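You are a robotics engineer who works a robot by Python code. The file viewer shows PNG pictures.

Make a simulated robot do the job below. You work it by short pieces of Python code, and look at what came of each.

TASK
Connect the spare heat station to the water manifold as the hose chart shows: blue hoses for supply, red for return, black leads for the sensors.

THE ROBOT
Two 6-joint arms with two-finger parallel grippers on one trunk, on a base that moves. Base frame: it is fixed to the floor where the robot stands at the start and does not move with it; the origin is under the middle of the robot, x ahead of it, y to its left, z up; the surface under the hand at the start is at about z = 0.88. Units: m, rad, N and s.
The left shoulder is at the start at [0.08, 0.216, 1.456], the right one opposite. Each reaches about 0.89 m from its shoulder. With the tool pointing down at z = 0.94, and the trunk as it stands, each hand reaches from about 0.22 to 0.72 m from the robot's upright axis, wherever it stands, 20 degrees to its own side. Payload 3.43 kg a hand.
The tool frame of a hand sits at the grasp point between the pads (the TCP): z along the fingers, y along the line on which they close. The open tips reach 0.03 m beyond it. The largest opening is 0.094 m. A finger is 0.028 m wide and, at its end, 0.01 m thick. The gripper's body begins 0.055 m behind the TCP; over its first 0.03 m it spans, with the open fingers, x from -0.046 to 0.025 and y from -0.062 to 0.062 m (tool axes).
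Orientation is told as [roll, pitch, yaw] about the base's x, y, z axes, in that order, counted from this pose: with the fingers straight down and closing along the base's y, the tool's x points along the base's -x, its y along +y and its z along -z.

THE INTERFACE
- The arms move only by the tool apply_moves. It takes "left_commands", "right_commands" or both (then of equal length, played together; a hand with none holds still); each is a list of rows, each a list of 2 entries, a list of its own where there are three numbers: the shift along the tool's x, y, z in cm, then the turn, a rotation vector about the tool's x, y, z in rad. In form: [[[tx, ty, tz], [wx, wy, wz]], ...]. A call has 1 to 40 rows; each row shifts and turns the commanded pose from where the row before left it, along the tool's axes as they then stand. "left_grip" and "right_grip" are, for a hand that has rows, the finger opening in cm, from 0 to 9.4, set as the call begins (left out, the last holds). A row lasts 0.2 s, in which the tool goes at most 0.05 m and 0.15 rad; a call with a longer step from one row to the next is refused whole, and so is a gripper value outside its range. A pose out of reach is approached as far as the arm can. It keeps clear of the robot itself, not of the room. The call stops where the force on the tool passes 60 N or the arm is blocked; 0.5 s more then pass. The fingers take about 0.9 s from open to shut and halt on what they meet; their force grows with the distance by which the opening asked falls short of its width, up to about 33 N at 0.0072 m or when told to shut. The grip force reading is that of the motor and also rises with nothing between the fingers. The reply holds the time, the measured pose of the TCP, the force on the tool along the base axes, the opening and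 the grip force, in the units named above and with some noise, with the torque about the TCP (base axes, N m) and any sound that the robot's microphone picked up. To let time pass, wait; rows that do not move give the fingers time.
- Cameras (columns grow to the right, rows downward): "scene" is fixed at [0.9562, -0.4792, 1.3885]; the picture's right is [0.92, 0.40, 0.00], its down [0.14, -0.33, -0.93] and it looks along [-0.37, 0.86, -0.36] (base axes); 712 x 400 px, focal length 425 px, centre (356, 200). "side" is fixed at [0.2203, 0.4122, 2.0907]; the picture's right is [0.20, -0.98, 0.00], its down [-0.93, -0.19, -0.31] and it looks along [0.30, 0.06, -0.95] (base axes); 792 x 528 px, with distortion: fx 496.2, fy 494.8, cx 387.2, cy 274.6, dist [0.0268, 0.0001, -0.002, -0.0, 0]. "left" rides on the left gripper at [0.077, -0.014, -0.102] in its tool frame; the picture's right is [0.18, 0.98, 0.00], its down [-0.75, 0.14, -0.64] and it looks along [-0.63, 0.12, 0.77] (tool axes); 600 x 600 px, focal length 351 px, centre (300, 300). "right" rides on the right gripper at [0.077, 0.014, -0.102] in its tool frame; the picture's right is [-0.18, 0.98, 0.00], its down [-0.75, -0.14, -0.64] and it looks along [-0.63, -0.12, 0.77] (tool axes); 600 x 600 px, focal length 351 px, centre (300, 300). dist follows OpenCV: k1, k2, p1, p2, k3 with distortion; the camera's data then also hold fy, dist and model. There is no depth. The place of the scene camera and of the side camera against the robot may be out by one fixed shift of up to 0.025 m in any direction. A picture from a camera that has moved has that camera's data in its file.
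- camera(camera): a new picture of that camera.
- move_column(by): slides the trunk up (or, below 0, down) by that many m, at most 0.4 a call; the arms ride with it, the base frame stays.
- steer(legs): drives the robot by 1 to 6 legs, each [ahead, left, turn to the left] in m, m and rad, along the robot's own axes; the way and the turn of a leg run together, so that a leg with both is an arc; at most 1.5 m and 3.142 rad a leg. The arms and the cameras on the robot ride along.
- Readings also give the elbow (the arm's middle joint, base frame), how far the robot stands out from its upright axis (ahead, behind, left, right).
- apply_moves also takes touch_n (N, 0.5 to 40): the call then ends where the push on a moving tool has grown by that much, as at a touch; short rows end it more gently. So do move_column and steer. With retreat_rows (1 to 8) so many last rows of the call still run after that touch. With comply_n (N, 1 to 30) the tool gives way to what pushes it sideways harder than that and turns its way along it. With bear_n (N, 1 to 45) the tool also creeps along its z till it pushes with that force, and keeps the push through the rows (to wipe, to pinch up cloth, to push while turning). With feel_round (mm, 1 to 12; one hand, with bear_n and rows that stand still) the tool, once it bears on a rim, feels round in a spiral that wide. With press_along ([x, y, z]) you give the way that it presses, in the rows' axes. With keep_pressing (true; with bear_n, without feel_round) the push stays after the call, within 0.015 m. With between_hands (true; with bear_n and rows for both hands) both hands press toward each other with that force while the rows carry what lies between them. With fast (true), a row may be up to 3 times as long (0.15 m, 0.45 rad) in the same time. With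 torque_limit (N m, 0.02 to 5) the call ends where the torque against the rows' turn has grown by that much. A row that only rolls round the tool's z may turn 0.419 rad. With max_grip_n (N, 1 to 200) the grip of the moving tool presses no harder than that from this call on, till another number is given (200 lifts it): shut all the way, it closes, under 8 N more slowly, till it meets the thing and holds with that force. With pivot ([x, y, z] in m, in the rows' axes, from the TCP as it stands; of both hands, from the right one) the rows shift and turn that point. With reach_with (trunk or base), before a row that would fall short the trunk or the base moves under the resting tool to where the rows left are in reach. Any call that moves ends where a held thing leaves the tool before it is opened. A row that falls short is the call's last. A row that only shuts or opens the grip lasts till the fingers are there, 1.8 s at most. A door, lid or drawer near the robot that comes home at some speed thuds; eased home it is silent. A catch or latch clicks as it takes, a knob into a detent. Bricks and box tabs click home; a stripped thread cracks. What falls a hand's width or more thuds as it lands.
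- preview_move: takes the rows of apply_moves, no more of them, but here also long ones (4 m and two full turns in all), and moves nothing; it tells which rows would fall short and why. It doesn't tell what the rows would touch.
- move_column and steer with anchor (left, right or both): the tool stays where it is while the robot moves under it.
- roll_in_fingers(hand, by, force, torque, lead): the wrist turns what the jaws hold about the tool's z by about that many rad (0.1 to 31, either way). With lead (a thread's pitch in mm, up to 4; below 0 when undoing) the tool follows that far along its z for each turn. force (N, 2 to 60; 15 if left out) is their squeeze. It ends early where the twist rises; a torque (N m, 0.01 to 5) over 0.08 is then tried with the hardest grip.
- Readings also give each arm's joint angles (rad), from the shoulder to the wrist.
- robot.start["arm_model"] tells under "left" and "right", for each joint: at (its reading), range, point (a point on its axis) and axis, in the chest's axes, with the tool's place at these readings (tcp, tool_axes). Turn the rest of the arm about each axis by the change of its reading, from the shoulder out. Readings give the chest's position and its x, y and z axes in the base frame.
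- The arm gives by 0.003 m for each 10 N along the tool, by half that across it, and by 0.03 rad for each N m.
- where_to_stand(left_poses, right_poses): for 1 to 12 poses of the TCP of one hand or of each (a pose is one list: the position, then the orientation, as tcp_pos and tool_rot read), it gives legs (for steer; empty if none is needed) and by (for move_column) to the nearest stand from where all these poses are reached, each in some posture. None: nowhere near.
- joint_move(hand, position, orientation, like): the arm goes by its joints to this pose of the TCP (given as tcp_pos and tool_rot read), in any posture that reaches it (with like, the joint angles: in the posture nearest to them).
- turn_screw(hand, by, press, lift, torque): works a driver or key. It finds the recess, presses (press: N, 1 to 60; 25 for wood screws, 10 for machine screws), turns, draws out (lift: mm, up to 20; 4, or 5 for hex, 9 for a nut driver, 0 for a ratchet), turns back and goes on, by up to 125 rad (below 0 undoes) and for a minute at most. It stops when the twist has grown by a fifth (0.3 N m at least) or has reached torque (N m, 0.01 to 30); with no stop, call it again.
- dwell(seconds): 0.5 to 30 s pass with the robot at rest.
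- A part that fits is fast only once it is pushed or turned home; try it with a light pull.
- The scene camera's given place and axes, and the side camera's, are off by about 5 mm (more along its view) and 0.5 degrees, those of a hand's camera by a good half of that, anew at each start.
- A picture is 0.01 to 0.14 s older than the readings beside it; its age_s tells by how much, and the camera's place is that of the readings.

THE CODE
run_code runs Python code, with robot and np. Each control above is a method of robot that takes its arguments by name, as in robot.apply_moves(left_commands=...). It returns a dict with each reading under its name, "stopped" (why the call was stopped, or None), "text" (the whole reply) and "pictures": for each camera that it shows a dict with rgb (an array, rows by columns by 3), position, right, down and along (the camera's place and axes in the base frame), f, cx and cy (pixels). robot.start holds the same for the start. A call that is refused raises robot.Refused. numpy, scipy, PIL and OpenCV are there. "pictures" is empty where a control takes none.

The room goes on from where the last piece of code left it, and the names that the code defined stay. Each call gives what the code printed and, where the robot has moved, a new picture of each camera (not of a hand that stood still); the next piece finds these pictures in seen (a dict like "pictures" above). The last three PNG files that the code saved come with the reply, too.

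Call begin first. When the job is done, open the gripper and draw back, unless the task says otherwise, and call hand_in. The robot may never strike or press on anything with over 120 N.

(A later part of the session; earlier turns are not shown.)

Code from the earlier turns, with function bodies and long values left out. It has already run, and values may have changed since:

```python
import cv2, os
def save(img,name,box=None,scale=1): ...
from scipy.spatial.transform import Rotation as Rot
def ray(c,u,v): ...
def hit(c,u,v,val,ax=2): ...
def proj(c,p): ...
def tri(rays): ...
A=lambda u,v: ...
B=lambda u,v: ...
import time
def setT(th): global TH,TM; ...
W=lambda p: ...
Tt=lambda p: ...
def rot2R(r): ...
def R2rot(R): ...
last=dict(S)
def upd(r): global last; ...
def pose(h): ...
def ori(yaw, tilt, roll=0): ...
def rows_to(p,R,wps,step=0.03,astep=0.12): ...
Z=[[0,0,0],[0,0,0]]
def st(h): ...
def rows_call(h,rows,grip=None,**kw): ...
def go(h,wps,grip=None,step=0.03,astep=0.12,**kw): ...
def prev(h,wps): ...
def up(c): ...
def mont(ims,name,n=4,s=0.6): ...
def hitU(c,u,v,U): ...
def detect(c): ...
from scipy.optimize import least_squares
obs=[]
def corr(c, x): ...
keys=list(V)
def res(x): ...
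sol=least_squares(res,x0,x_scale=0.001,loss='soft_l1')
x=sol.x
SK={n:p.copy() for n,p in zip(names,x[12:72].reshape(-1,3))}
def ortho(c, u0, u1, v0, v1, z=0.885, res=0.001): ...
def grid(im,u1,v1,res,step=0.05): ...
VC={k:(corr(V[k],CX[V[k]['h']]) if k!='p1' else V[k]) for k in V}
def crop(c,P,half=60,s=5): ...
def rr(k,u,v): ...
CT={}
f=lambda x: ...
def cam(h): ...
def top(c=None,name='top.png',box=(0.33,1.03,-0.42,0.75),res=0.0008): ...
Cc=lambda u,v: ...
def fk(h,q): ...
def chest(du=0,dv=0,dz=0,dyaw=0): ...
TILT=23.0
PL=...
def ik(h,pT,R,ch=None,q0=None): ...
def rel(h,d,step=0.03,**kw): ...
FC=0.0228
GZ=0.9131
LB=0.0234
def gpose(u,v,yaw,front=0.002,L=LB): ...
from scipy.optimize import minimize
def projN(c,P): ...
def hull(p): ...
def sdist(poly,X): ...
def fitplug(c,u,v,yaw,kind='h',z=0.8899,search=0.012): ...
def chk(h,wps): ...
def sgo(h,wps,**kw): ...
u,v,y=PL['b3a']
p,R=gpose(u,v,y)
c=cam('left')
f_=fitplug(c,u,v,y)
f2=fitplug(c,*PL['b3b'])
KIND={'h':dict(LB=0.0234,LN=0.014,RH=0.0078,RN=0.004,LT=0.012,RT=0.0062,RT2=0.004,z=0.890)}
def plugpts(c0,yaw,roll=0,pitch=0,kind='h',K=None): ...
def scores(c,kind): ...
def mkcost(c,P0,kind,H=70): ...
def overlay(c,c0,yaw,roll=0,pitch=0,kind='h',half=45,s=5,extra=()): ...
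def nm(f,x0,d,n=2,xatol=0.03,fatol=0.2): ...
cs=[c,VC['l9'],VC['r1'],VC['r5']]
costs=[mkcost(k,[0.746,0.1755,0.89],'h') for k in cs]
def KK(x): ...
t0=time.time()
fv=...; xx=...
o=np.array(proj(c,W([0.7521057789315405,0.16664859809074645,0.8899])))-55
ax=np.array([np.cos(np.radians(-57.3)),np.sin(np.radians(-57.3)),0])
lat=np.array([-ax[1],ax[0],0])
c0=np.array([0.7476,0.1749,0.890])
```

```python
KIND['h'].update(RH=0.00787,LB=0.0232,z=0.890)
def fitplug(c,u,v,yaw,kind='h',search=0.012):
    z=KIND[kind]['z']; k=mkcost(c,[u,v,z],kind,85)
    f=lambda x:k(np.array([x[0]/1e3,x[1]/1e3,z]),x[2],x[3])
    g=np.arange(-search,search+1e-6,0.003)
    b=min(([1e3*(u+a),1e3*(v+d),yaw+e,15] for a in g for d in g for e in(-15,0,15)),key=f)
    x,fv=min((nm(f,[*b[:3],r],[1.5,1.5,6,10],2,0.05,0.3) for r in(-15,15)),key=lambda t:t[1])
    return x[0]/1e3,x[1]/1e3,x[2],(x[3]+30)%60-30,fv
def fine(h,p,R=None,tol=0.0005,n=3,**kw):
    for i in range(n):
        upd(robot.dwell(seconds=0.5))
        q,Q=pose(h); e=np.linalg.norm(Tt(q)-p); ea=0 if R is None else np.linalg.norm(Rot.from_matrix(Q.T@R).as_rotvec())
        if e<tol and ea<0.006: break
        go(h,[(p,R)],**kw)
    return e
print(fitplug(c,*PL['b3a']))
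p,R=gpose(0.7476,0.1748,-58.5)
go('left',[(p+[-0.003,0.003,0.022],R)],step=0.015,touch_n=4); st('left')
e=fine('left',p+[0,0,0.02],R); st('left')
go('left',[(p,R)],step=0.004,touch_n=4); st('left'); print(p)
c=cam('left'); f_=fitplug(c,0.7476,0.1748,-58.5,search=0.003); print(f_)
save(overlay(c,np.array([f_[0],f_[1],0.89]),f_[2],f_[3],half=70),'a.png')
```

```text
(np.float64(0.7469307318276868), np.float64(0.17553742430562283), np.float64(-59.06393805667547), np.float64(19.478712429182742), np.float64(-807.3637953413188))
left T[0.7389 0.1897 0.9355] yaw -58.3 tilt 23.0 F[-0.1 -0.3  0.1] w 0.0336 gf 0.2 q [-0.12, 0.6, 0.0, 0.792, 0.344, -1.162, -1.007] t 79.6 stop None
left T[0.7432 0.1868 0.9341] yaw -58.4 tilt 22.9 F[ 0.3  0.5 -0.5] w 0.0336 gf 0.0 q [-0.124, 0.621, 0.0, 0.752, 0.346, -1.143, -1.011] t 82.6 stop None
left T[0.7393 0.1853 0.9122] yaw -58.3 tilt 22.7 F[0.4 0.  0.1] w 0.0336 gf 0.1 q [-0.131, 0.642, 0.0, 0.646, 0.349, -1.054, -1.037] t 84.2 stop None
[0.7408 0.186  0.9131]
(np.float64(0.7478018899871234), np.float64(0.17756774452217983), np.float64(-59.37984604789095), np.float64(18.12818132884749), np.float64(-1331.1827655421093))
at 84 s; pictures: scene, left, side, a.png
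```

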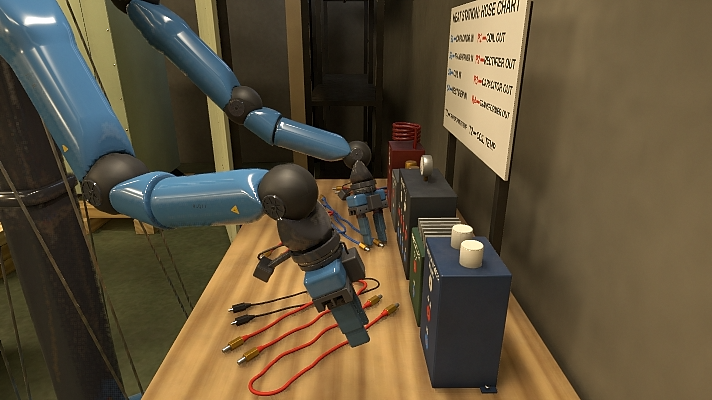

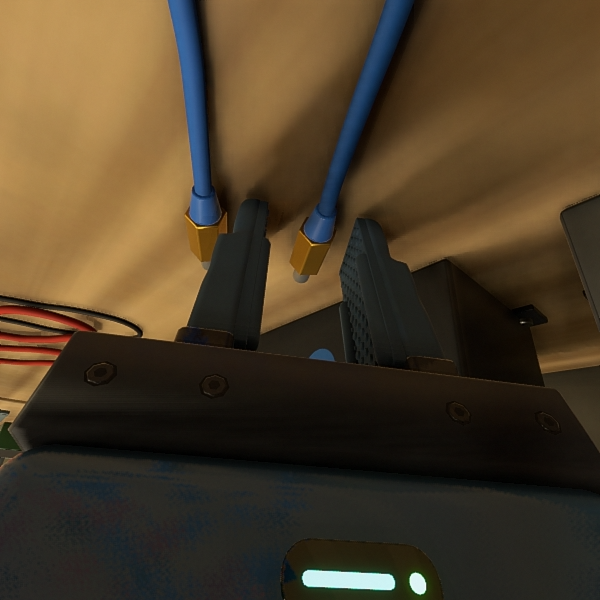

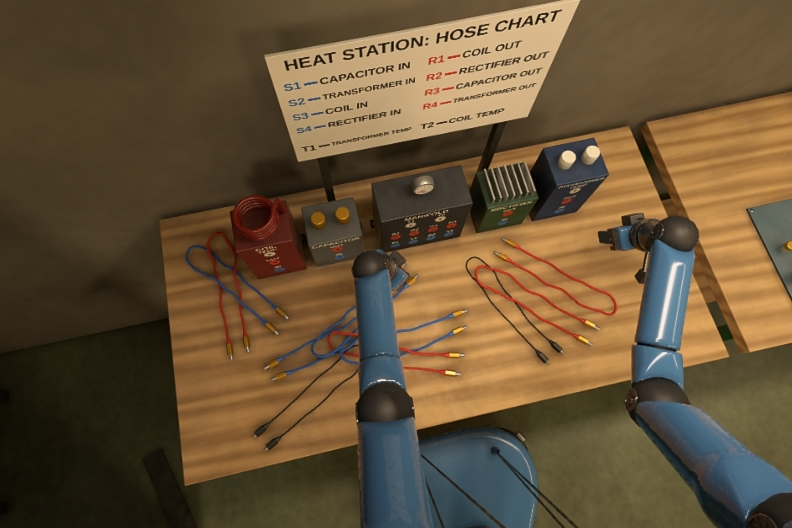

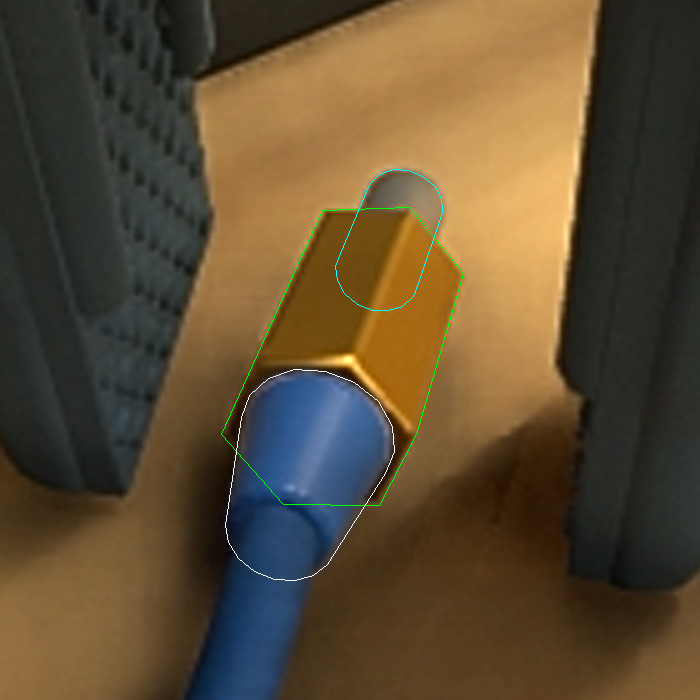

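```python
L=[];L2=[]
for i in range(8):
    upd(robot.dwell(seconds=0.5)); p_,R_=pose('left'); L.append(np.r_[Tt(p_)*1e3,np.array(last['left_tool_rot'])*1e3,Tt(last['chest position'])*1e3])
    for j in range(1):
        c=cam('left'); L2.append(np.r_[Tt(c['position'])*1e3,c['along']*1e3])
print(np.array(L).round(1)); print(np.array(L2).round(1))
r=robot.camera(camera='left'); print(r['text'],r['taken'])
```

```text
[[ 739.4  185.2  912.2    6.  -396.  -600.    81.5  101.4 1493.9]
 [ 739.4  185.2  912.2    6.  -396.  -600.    81.5  101.4 1493.9]
 [ 739.3  185.3  912.2    6.  -396.  -600.    81.5  101.5 1493.9]
 [ 739.3  185.3  912.2    6.  -396.  -600.    81.4  101.5 1493.9]
 [ 739.3  185.3  912.2    6.  -396.  -600.    81.5  101.5 1493.9]
 [ 739.3  185.3  912.2    6.  -396.  -600.    81.5  101.5 1493.9]
 [ 739.3  185.3  912.2    6.  -396.  -600.    81.5  101.5 1493.9]
 [ 739.3  185.3  912.2    6.  -396.  -600.    81.5  101.5 1493.9]]
[[ 669.2  268.7  977.   795.8 -398.2 -456.3]
 [ 669.2  268.7  977.   795.8 -398.2 -456.2]
 [ 669.2  268.7  977.   795.8 -398.2 -456.2]
 [ 669.2  268.7  977.   795.8 -398.1 -456.2]
 [ 669.2  268.7  977.   795.8 -398.2 -456.2]
 [ 669.2  268.7  977.   795.8 -398.1 -456.2]
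 [ 669.2  268.7  977.   795.8 -398.1 -456.2]
 [ 669.2  268.7  977.   795.8 -398.1 -456.2]]
taken
at 88 s; pictures: scene, side
```

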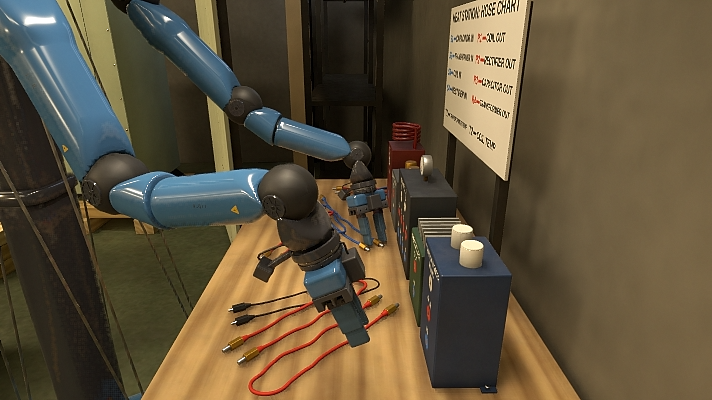

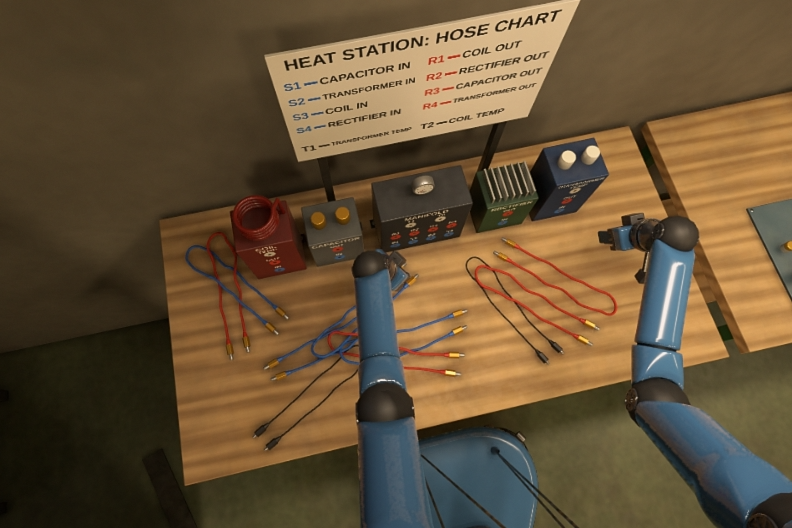

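```python
for k in keys+['now']:
    cc=VC[k] if k!='now' else c
    pt=cc['tR'].T@(cc['position']-cc['tp']); Rm=cc['tR'].T@np.array([cc['right'],cc['down'],cc['along']]).T
    C_=CT[cc['h']]; R1=np.array([C_['right'],C_['down'],C_['along']]).T
    print(k,((pt-C_['position'])*1e3).round(1),(Rot.from_matrix(R1.T@Rm).as_rotvec()*1e3).round(1))
def fromtool(c):
    C_=CT[c['h']]; R=c['tR']
    return {**c,'position':c['tp']+R@C_['position'],'right':R@C_['right'],'down':R@C_['down'],'along':R@C_['along']}
V2={k:fromtool(VC[k]) for k in keys}
def res2(x):
    P=x[12:72].reshape(-1,3); e=x[72:].reshape(-1,6)
    C={k:corr(V2[k],(x[:6] if V2[k]['h']=='right' else x[6:12])+e[i]) for i,k in enumerate(keys)}
    r=[(proj(C[k],W(P[j]))-uv)*w/0.3 for k,j,uv,w in obs]
    return np.concatenate(r+[x[:12]/np.array(([0.003]*3+[0.006]*3)*2),(e/np.array([0.0003]*3+[0.001]*3)).ravel()])
sol2=least_squares(res2,np.r_[np.zeros(12),x[12:72],np.zeros(6*len(keys))],x_scale=0.001,loss='soft_l1')
print(sol.cost,sol2.cost); print(sol2.x[:12]); print((sol2.x[12:72]-x[12:72]).reshape(-1,3).mean(0)); print((sol2.x[72:].reshape(-1,6)*1e3).std(0),(x[72:].reshape(-1,6)*1e3).std(0))
```

```text
m1 [ 0.7 -0.  -0.2] [-0.7 -0.6 -0. ]
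r0 [-0.1  0.1  2.2] [-1.2  0.5 -0.3]
r1 [-1.4 -0.4  0.4] [ 0.6  1.3 -0.2]
r2 [0.6 1.1 0.1] [-1.9  0.2 -0.8]
r3 [0.6 2.  0.9] [0.5 1.4 0.3]
r4 [-0.9  0.3 -0.5] [0.7 1.6 0.6]
r5 [-0.1 -0.8 -0.7] [-1.3 -1.6  1.1]
r6 [-0.8 -0.8 -0.3] [-1.2 -2.9  0.9]
r7 [ 0.4 -0.1 -1.4] [ 1.4  1.1 -1.3]
r8 [ 0.9 -1.6 -1. ] [ 0.2 -0.7 -0.8]
r9 [-0.   0.3  0.6] [ 2.9 -0.4  0.4]
l0 [ 1.5 -0.9  0.3] [-0.9 -0.   1.1]
l1 [-0.7 -0.9 -1.2] [ 1.8 -0.6 -1.5]
l2 [-0.1  1.1  0.6] [-0.   0.6  0.8]
l3 [-1.3  0.3 -0.4] [-0.3  1.1  0.5]
l4 [-0.2 -1.4  0.7] [-1.1  0.1  1. ]
l5 [-1.5  0.1  0.1] [ 0.6 -0.3  0.8]
l6 [0.7 0.3 0.1] [ 1.  -2.4 -2.4]
l7 [-0.2 -0.3  1.3] [-0.5  1.1 -1. ]
l8 [-0.3 -0.2 -0.2] [ 0.7 -0.6  1.2]
l9 [ 1.2  1.6 -1. ] [-0.8  0.7  0.7]
now [ 0.4 -0.1 -0.4] [ 1.1 -0.2  1.3]
43.797367271991455 55.425266226893214
[-0.0013 -0.0007  0.0003  0.0021  0.0037 -0.0004 -0.0004 -0.0008 -0.0005  0.0018  0.003   0.0003]
[-0.0002 -0.0002 -0.0014]
[0.458  0.3615 0.4805 0.723  0.6878 0.2342] [0.3884 0.3233 0.223  0.5628 0.6658 0.46  ]
at 88 s; pictures: none, as the robot has not moved
```

```python
def grip(h,w,n=1,**kw):
    return upd(robot.apply_moves(**{h+'_commands':[Z]*n,h+'_grip':w},**kw))
def fwd(h):
    y=Tt(pose(h)[1][:,1]); a=np.arctan2(-y[0],y[1]); return np.array([np.cos(a),np.sin(a),0])
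rel('left',-0.001*fwd('left')+[0,0,0.0003])
r=grip('left',0); print(r['text'][:330]); st('left')
c1=fromtool(cam('left'))
rel('left',[-0.025,0.01,0.03],step=0.01); st('left')
c2=fromtool(cam('left'))
save(np.hstack([cv2.resize(up(k)[280:420,230:370],None,fx=5,fy=5,interpolation=cv2.INTER_CUBIC) for k in(c1,c2)]),'a.png')
```

```text
time_s: 89.5
left_tcp_pos: [0.5979, 0.4728, 0.9137]
left_tool_rot: [0.007, -0.396, -0.609]
left_force: [1.6, -0.2, -0.2]
left_mean force: [-0.18, 0.12, 0.29]
left_moment: [-0.01, 0.02, 0.01]
left_width: 0.0141
left_gripper_force: 33.2
left_joint angles: [-0.127, 0.641, 0.0, 0.651, 0.351, -1.061, -1.045]
left_elbow: [0.2512, 0.42
left T[0.7388 0.1874 0.9137] yaw -58.8 tilt 22.7 F[ 1.4 -0.8 -0.2] w 0.0141 gf 33.2 q [-0.127, 0.641, 0.0, 0.651, 0.351, -1.061, -1.045] t 89.5 stop None
left T[0.7132 0.1972 0.9443] yaw -58.8 tilt 22.7 F[-0.1 -0.6 -0.4] w 0.0141 gf 32.6 q [-0.113, 0.483, 0.0, 1.023, 0.323, -1.267, -0.983] t 90.9 stop None
at 91 s; pictures: scene, left, side, a.png
```

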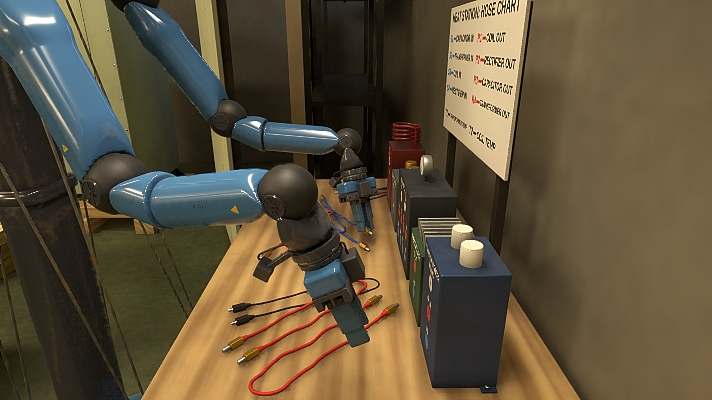

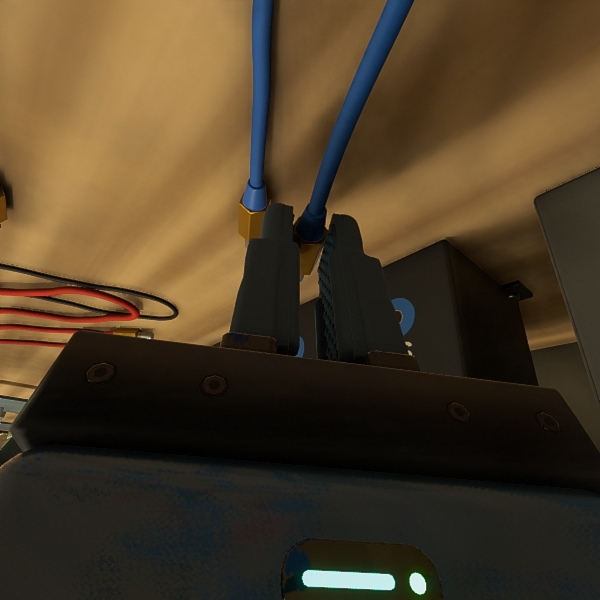

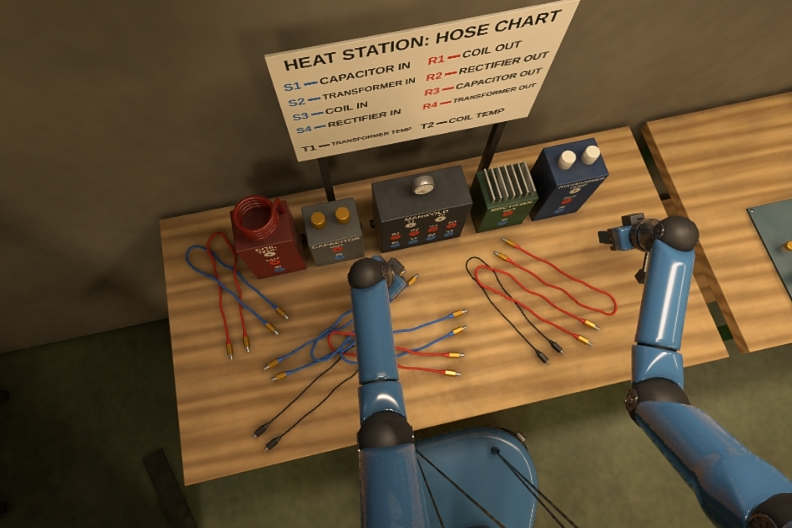

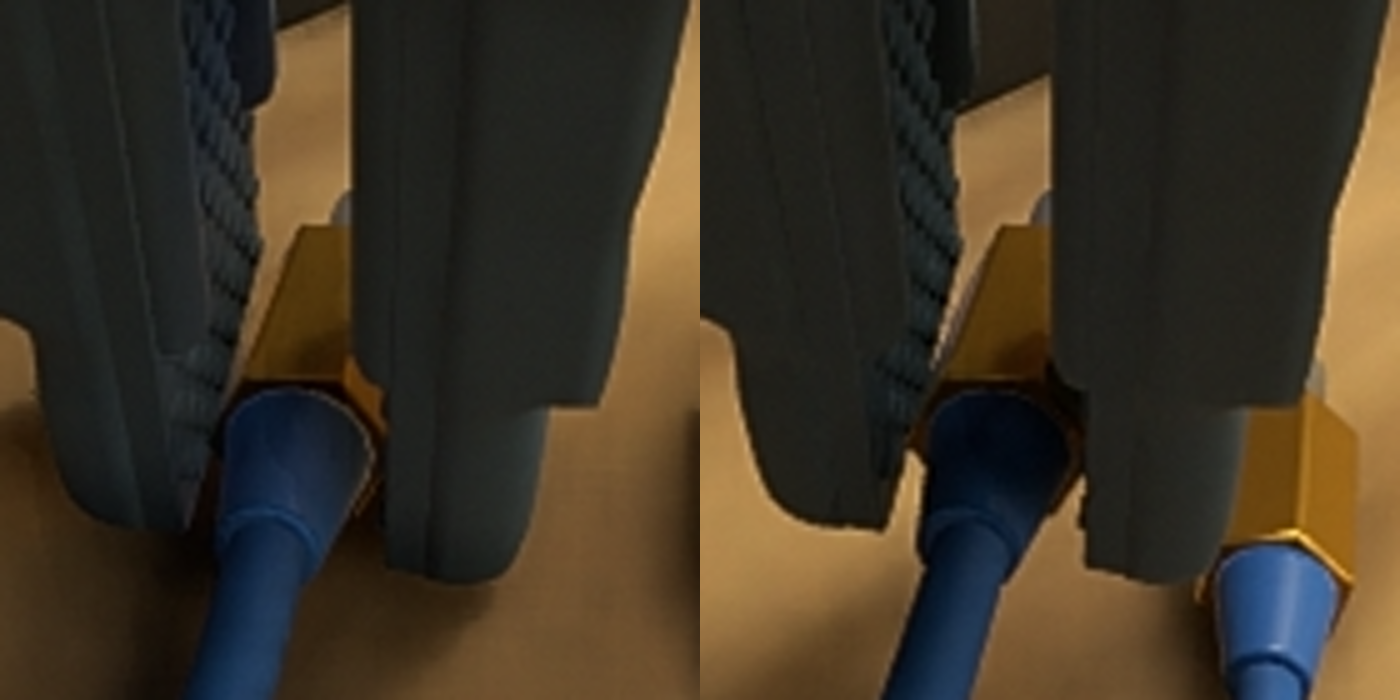

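```python
t_=np.radians(TILT)
AX=np.array([-np.cos(t_),0,np.sin(t_)]); UPV=np.array([-np.sin(t_),0,-np.cos(t_)])   # plug axis and "up" in tool axes
def inhand(a,b): return AX*a+UPV*b     # plug centre: a ahead of the TCP, b above it
HOLD={'left':dict(a=0.0141,b=-0.0233,pitch=0,roll=19,kind='h')}
def held(h,c=None):
    H=HOLD[h]; p,R=(c['tp'],c['tR']) if c else pose(h)
    c0=Tt(p+R@inhand(H['a'],H['b'])); ax=Tt(R@AX)
    return c0,np.degrees(np.arctan2(ax[1],ax[0])),H['roll'],np.degrees(np.arcsin(ax[2]))+H['pitch']
def ipose(h,sock,gap):
    # TCP pose that puts the nose tip 'gap' before the socket's mouth
    H=HOLD[h]; K=KIND[H['kind']]; R=ori(0,TILT-H['pitch'])
    c0=SK[sock]-[gap+K['LN']+K['LB']/2,0,0]
    return c0-Tt(R@inhand(H['a'],H['b'])),R
p,R=ipose('left','capI',0.02)
sgo('left',[((0.70,0.24,0.965),ori(-30,TILT)),(p+[-0.02,0,0.01],R),(p,R)],step=0.015); st('left')
print(prev('right',[((0.66,-0.1,1.03),ori(40,35)),((0.72,0.15,0.975),ori(75,38))]))
c3=fromtool(cam('left'))
save(np.hstack([overlay(k,*held('left',k),half=70,extra=[SK['capI']]) for k in(c2,c3)]),'a.png')
```

```text
left T[0.7457 0.3122 0.9438] yaw 0.2 tilt 23.0 F[-0.4  0.2 -1.3] w 0.0141 gf 33.3 q [-0.017, 0.445, 0.0, 1.084, -0.003, -1.127, 0.016] t 93.9 stop None
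every row is in reach
at 94 s; pictures: scene, left, side, a.png
```

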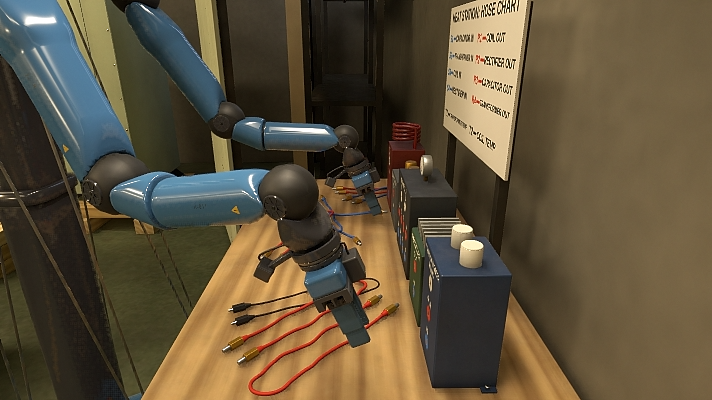

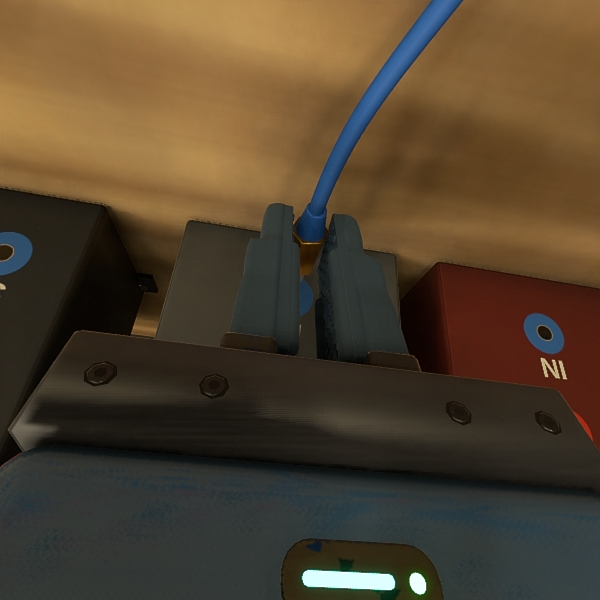

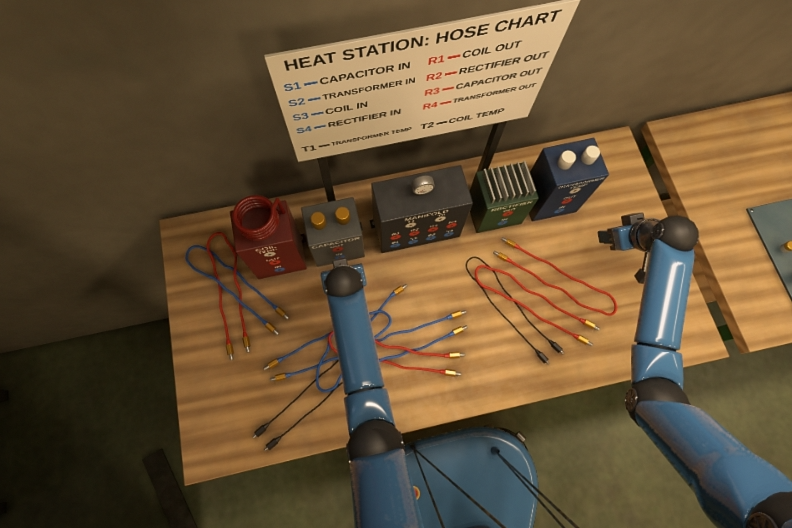

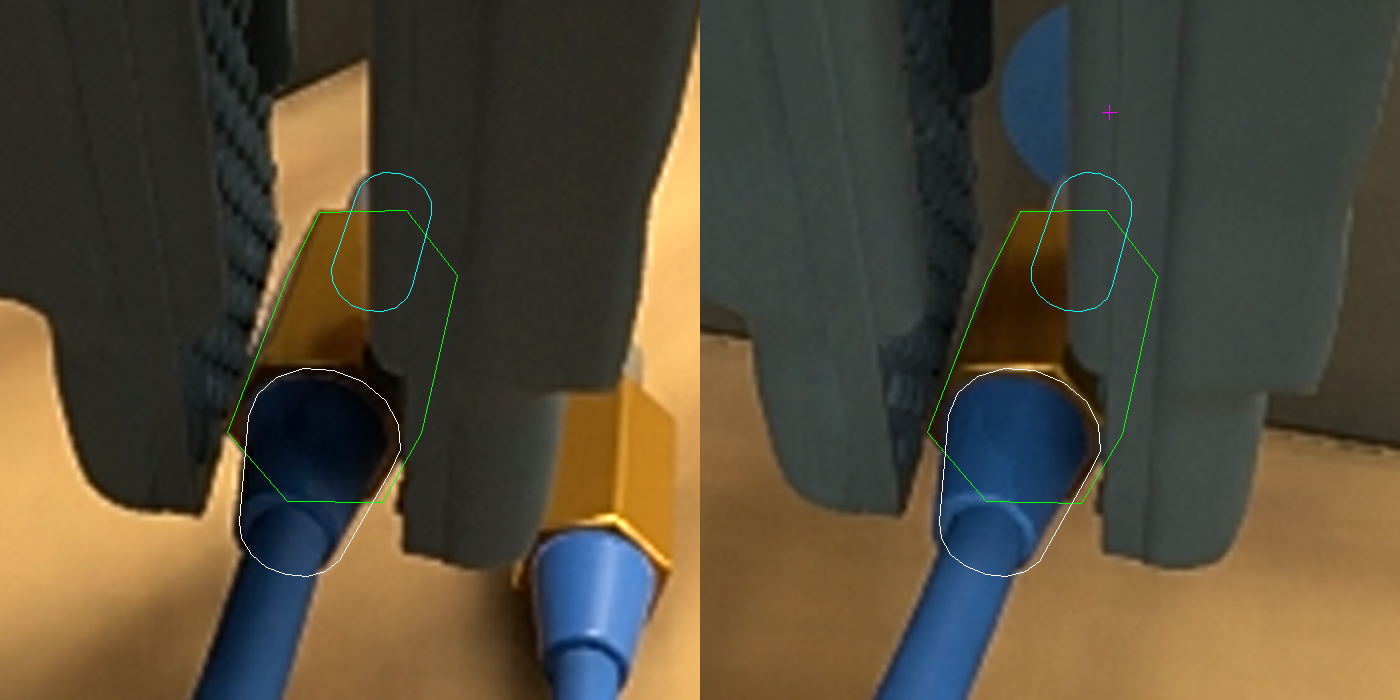

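```python
sgo('right',[((0.66,-0.1,1.03),ori(40,35)),((0.72,0.15,0.975),ori(75,38))],grip=9.4); st('right')
c4=cam('right')
save(overlay(c4,*held('left'),half=70,s=7,extra=[SK['capI']]),'a.png')
print(detect(c3))
```

```text
right T[0.7192 0.1506 0.9775] yaw 74.8 tilt 38.0 F[-0.2  1.2 -0.6] w 0.094 gf 0.0 q [-0.257, 0.586, 0.0, 0.866, 0.618, -1.159, -1.211] t 97.9 stop None
[]
at 98 s; pictures: scene, right, side, a.png
```

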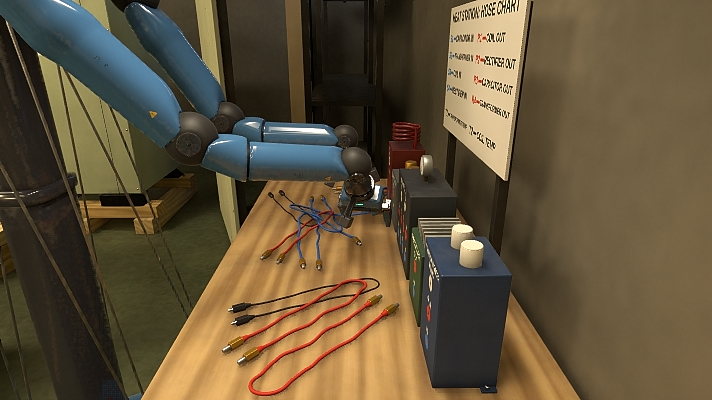

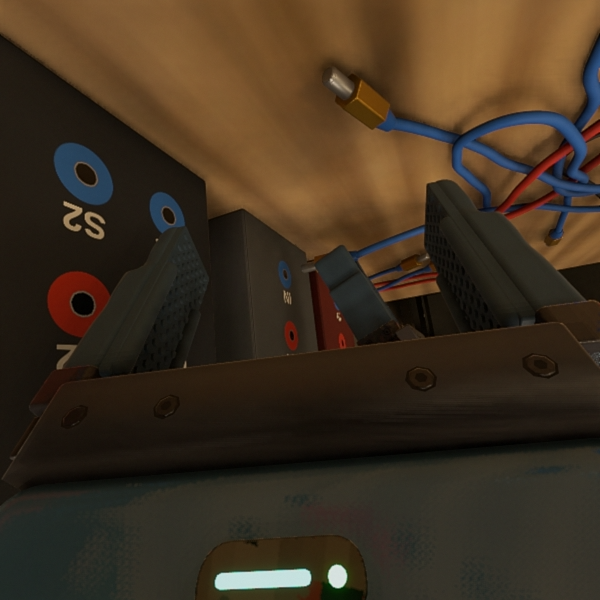

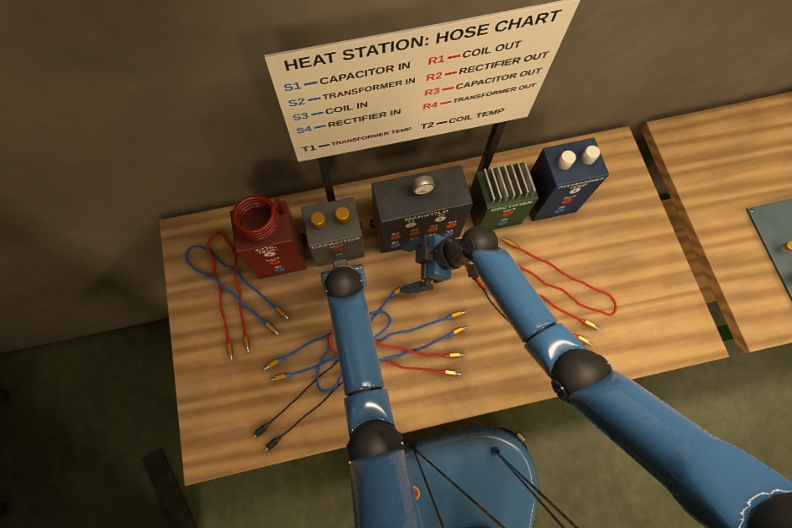

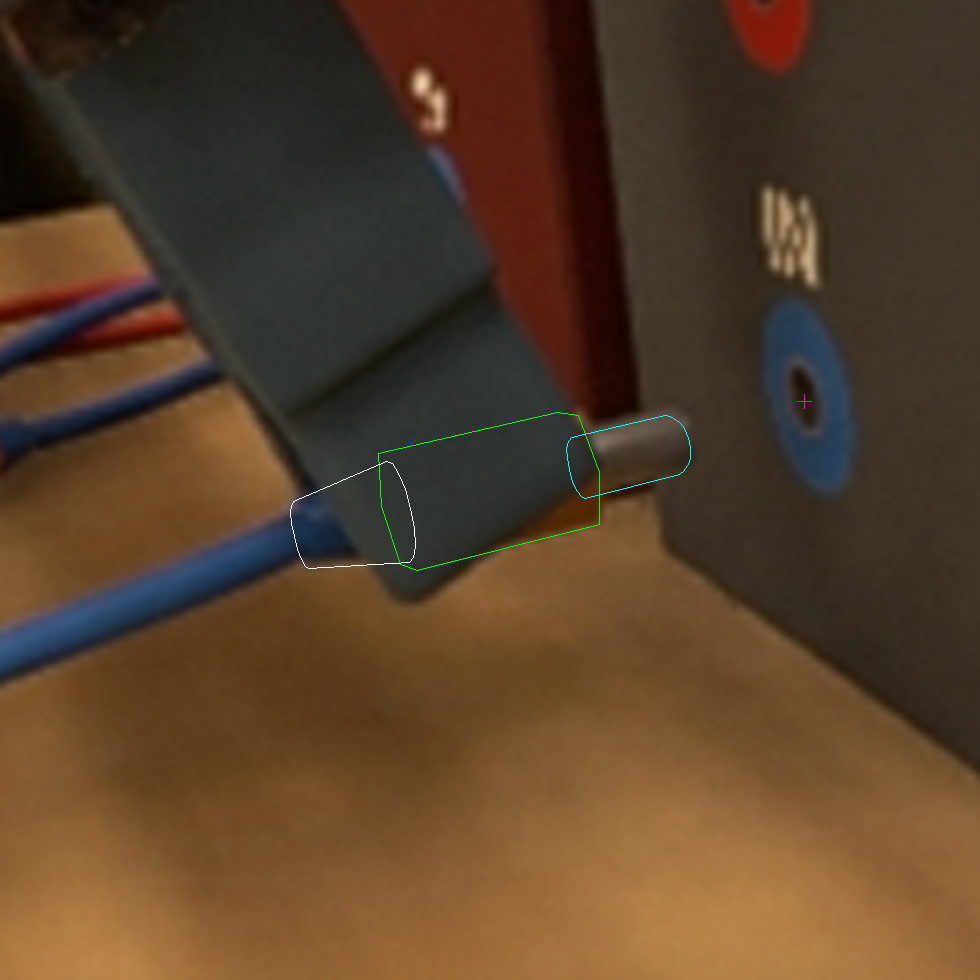

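```python
from scipy.ndimage import map_coordinates
def discscore(im,k):
    R_,G_,B_=im[...,0]+1,im[...,1]+1,im[...,2]+1
    if k=='b': return B_-R_*0.9-12*0 -np.clip(G_-B_*0.85,0,None)*2
    if k=='r': return R_-1.6*G_
    return G_
def kindof(n): return 'b' if(n[0]=='S' or n[-1]=='I') else('r' if(n[0]=='R' or n[-1]=='O') else 'w')
RD=0.0124
def edges(c,win=0.003,only=None):
    im=c['rgb'].astype(np.float32); E=[]
    rs=np.arange(-win-0.001,win+0.00101,0.0001)
    for n,P in SK.items():
        if only and n not in only: continue
        k=kindof(n); uv=proj(c,W(P)); d=(W(P)-c['position'])@c['along']
        if d<0.05 or np.linalg.norm(W(P)-c['position'])>0.33 or not(-10<uv[0]<610 and -10<uv[1]<400): continue
        for t in np.radians(np.arange(0,360,7.5)):
            pts=P+np.outer(RD+rs,[0,np.cos(t),np.sin(t)]); q=projN(c,pts)
            if q.min()<1 or q.max()>598: continue
            col=np.stack([map_coordinates(im[...,j],[q[:,1],q[:,0]],order=1) for j in range(3)],1)
            i_=col[:8].mean(0)+1; o_=col[-8:].mean(0)+1
            okc={'b':i_[2]>1.45*i_[0] and i_[2]>1.18*i_[1] and i_[2]>45,'r':i_[0]>3.2*i_[1] and i_[0]>70,'w':i_[1]>70 and i_[0]>i_[1]>i_[2]>0.55*i_[1]}[k]
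            if not okc or np.linalg.norm(i_-o_)<25: continue
            s=(col-o_)@(i_-o_)/np.sum((i_-o_)**2)
            if s[:8].std()>0.06 or s[-8:].std()>0.06 or s.max()>1.35 or s.min()<-0.35: continue
            j=np.argmax(s<0.5); r_=rs[j-1]+(s[j-1]-0.5)/(s[j-1]-s[j])*0.0001
            E.append((n,t,projN(c,(P+(RD+r_)*np.array([0,np.cos(t),np.sin(t)]))[None])[0]))
    return E
def refine(c,verbose=True,only=None):
    c0=c; tot=np.zeros(6)
    for win in(0.003,0.002):
        E=edges(c,win,only)
        if len(E)<6: print('few edges',len(E)); return c0
        Ps=np.array([SK[n] for n,_,_ in E]); uv=np.array([e[2] for e in E])
        def f(x):
            cc=corr(c0,x); d=(cc['along'][None]+np.outer((uv[:,0]-300)/cc['f'],cc['right'])+np.outer((uv[:,1]-300)/cc['f'],cc['down']))@TM; o=Tt(cc['position'])
            Q=o+d*((Ps[:,0]-o[0])/d[:,0])[:,None]
            return np.r_[(np.linalg.norm(Q-Ps,axis=1)-RD)/0.00025,x/np.array([0.0008]*3+[0.0015]*3)]
        s=least_squares(f,tot,x_scale=0.001,loss='cauchy'); tot=s.x; c=corr(c0,tot)
    rr_=f(tot)[:-6]; cnt={}
    for (n,_,_),r_ in zip(E,rr_):
        if abs(r_)<2: cnt[n]=cnt.get(n,0)+1
    if verbose: print('refine',(Tt(c['position']-c0['position'])*1e3).round(2),(tot[3:]*1e3).round(1),cnt,'med',np.median(rr_).round(2))
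    if 'h' in c:
        C_=CT[c['h']]; R=np.array([c['right'],c['down'],c['along']]).T@np.array([C_['right'],C_['down'],C_['along']])
        c={**c,'tR':R,'tp':c['position']-R@C_['position']}
    return c
for k in('m1','l7','l5','r5'): refine(VC[k])
def tiperr(h,sock):
    c=refine(cam(h)); c0,yaw,ro,pi=held(h,c); K=KIND[HOLD[h]['kind']]
    ax=np.array([np.cos(np.radians(yaw))*np.cos(np.radians(pi)),np.sin(np.radians(yaw))*np.cos(np.radians(pi)),np.sin(np.radians(pi))])
    tip=c0+ax*(K['LB']/2+K['LN']); e=tip-SK[sock]
    print('tip-socket mm',(e*1e3).round(2),'yaw %.1f pitch %.1f'%(yaw,pi))
    return e,c
e,c=tiperr('left','capI')
rel('left',[-0.004-e[0],-e[1],-e[2]],step=0.006); st('left')
e,c=tiperr('left','capI')
c4=refine(cam('right'))
save(np.hstack([overlay(c,*held('left',c),half=70,extra=[SK['capI']]),overlay(c4,*held('left',c),half=35,s=10,extra=[SK['capI']])]),'a.png')
```

```text
refine [ 1.34  0.42 -0.84] [0.1 1.5 0.2] {'S1': 36, 'R1': 47, 'S2': 47, 'R2': 45, 'S3': 48, 'R3': 47, 'S4': 46, 'R4': 39, 'T1': 37, 'T2': 37} med 1.08
refine [-0.    0.93 -1.17] [-2.7  0.2  1.2] {'S1': 48, 'R1': 47, 'S2': 48, 'R2': 47, 'S3': 48, 'R3': 48, 'S4': 48, 'R4': 47, 'T1': 47, 'T2': 46, 'capO': 48} med 0.87
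refine [-1.02  0.04 -0.99] [-1.2 -0.4 -0.4] {'S1': 48, 'R1': 47, 'S2': 22, 'coilI': 48, 'coilO': 46, 'capI': 48, 'capO': 48} med 0.66
refine [-0.64  0.27 -0.39] [-2.9  0.7  0.4] {'S1': 48, 'S2': 43, 'R2': 38, 'S3': 48, 'R3': 38, 'S4': 45, 'R4': 28, 'T1': 21, 'T2': 21, 'recI': 32, 'recO': 24} med 0.9
refine [ 0.05 -0.43 -2.  ] [-14.1  -1.9  -1.9] {'S1': 25, 'coilI': 48, 'capI': 12} med 0.39
tip-socket mm [-18.37  -0.8   -1.36] yaw 0.2 pitch 0.7
left T[0.759  0.3139 0.9446] yaw 0.2 tilt 23.0 F[-0.7  0.8 -0.4] w 0.0141 gf 33.4 q [-0.016, 0.497, 0.0, 1.002, -0.002, -1.098, 0.012] t 98.9 stop None
refine [ 3.78  1.14 -1.76] [-0.5 -0.1 12.5] {'coilI': 48, 'capI': 3} med 0.22
tip-socket mm [-2.42  2.07 -2.95] yaw -0.1 pitch -0.1
refine [ 0.16 -1.23  0.42] [-0.2  2.5 -4. ] {'S1': 33, 'S2': 41, 'R2': 34, 'capI': 30, 'capO': 42} med 0.67
at 99 s; pictures: scene, left, side, a.png
```

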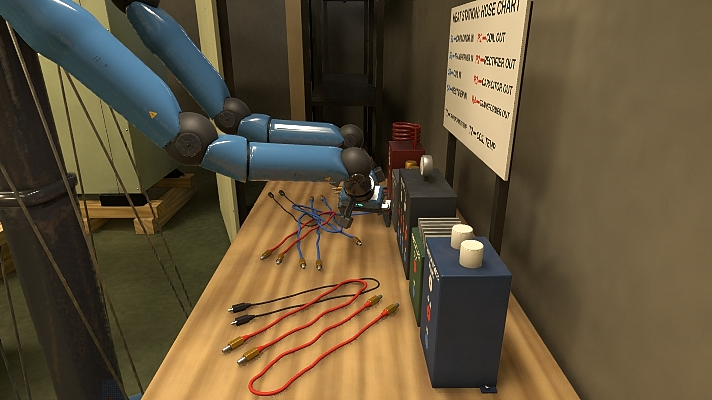

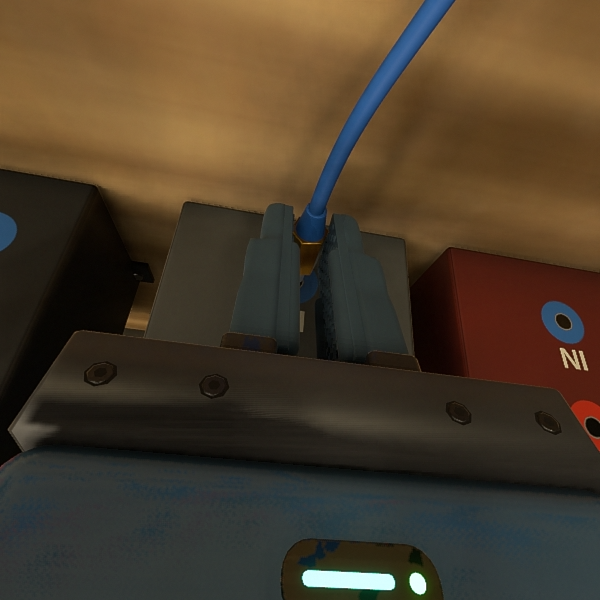

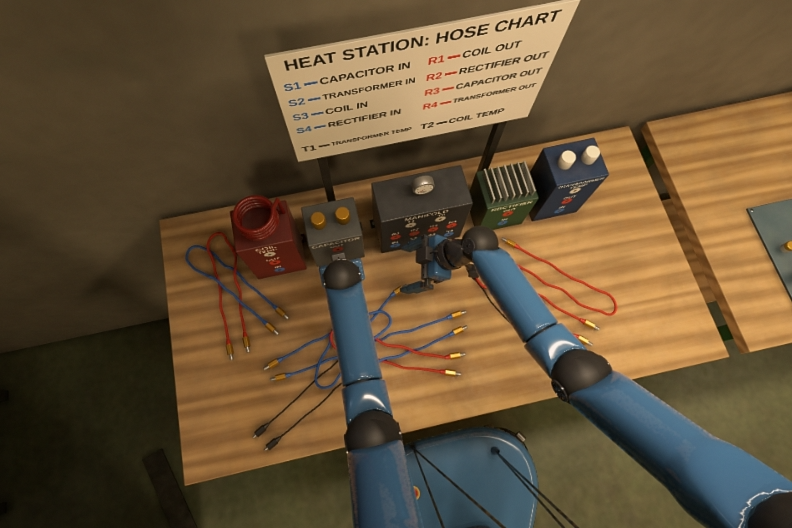

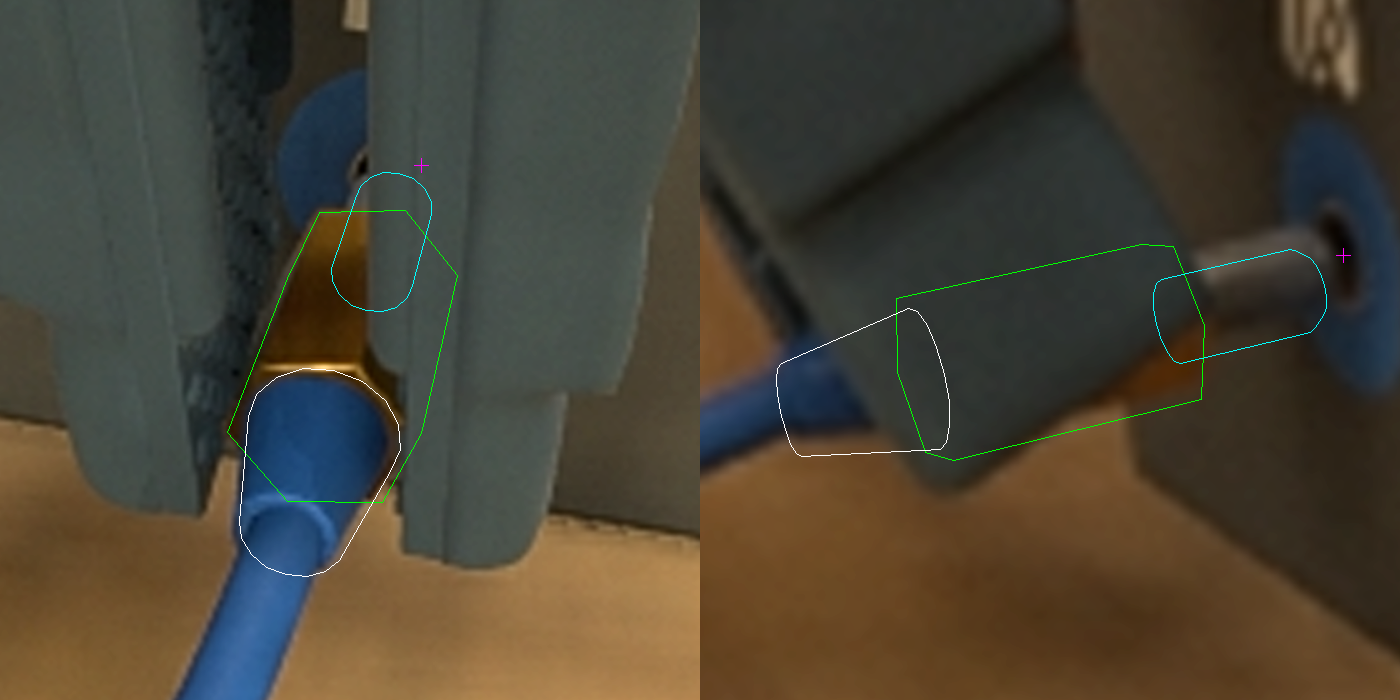

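```python
RD=0.0126
def refine(c,verbose=True,only=None):
    c0=c; tot=np.zeros(7)
    for win in(0.003,0.002):
        E=edges(c,win,only)
        if len(E)<6: print('few edges',len(E)); return c0
        Ps=np.array([SK[n] for n,_,_ in E]); uv=np.array([e[2] for e in E]); ns=[e[0] for e in E]
        wt=np.array([min(1,np.sqrt(6/ns.count(n))) for n in ns])
        def g(x):
            cc=corr(c0,x[:6]); d=(cc['along'][None]+np.outer((uv[:,0]-300)/cc['f'],cc['right'])+np.outer((uv[:,1]-300)/cc['f'],cc['down']))@TM; o=Tt(cc['position'])
            Q=o+d*((Ps[:,0]-o[0])/d[:,0])[:,None]
            return (np.linalg.norm(Q-Ps,axis=1)-RD-x[6])/0.0003
        rw=np.ones(len(E))
        for it in range(4):
            s=least_squares(lambda x:np.r_[g(x)*wt*rw,x/np.array([0.0007]*3+[0.0012]*3+[0.0001])],tot,x_scale=0.001); tot=s.x
            rw=1/np.sqrt(1+(g(tot)/1.5)**2)
        c=corr(c0,tot[:6])
    rr_=g(tot); cnt={}
    for n,r_ in zip(ns,rr_):
        if abs(r_)<2: cnt[n]=cnt.get(n,0)+1
    if verbose: print('refine',(Tt(c['position']-c0['position'])*1e3).round(2),(tot[3:]*1e3).round(2),cnt,'rms',np.sqrt(np.mean(rr_**2)).round(2))
    if 'h' in c:
        C_=CT[c['h']]; R=np.array([c['right'],c['down'],c['along']]).T@np.array([C_['right'],C_['down'],C_['along']])
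        c={**c,'tR':R,'tp':c['position']-R@C_['position']}
    return c
for k in('m1','l7','l5','r5'): refine(VC[k])
upd(robot.dwell(seconds=0.5)); st('left')
e,c=tiperr('left','capI')
c4=refine(cam('right'))
save(np.hstack([overlay(c,*held('left',c),half=70,extra=[SK['capI']]),overlay(c4,*held('left',c),half=35,s=10,extra=[SK['capI']])]),'a.png')
```

```text
refine [ 0.57  0.65 -0.43] [0.12 0.5  0.25 0.08] {'S1': 33, 'R1': 44, 'S2': 46, 'R2': 46, 'S3': 46, 'R3': 47, 'S4': 46, 'R4': 47, 'T1': 45, 'T2': 47} rms 0.22
refine [-0.07  1.09 -0.36] [0.21 0.07 0.9  0.03] {'S1': 46, 'R1': 47, 'S2': 47, 'R2': 46, 'S3': 48, 'R3': 47, 'S4': 48, 'R4': 47, 'T1': 47, 'T2': 47, 'capO': 48} rms 0.26
refine [-0.88 -0.03 -0.61] [ 0.65  0.16  0.06 -0.  ] {'S1': 46, 'R1': 47, 'S2': 22, 'coilI': 47, 'coilO': 46, 'capI': 48, 'capO': 48} rms 0.22
refine [-0.17  0.34 -0.09] [-0.02  0.43 -0.11  0.08] {'S1': 45, 'S2': 45, 'R2': 45, 'S3': 45, 'R3': 47, 'S4': 46, 'R4': 28, 'T1': 21, 'T2': 21, 'recI': 29, 'recO': 23} rms 0.22
left T[0.7587 0.3139 0.9447] yaw 0.2 tilt 23.0 F[-0.   1.1 -0.3] w 0.0141 gf 33.4 q [-0.016, 0.496, 0.0, 1.004, -0.002, -1.098, 0.012] t 99.4 stop None
refine [ 2.25 -0.76  0.99] [-0.88 -1.37  0.37  0.  ] {'coilI': 47, 'capI': 6} rms 0.53
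tip-socket mm [-4.15 -0.21  0.01] yaw 0.1 pitch 0.0
refine [-0.19 -1.37  0.81] [ 0.68  1.26 -1.47  0.05] {'S1': 33, 'S2': 47, 'R2': 33, 'capI': 32, 'capO': 47} rms 0.59
at 99 s; pictures: scene, side, a.png
```

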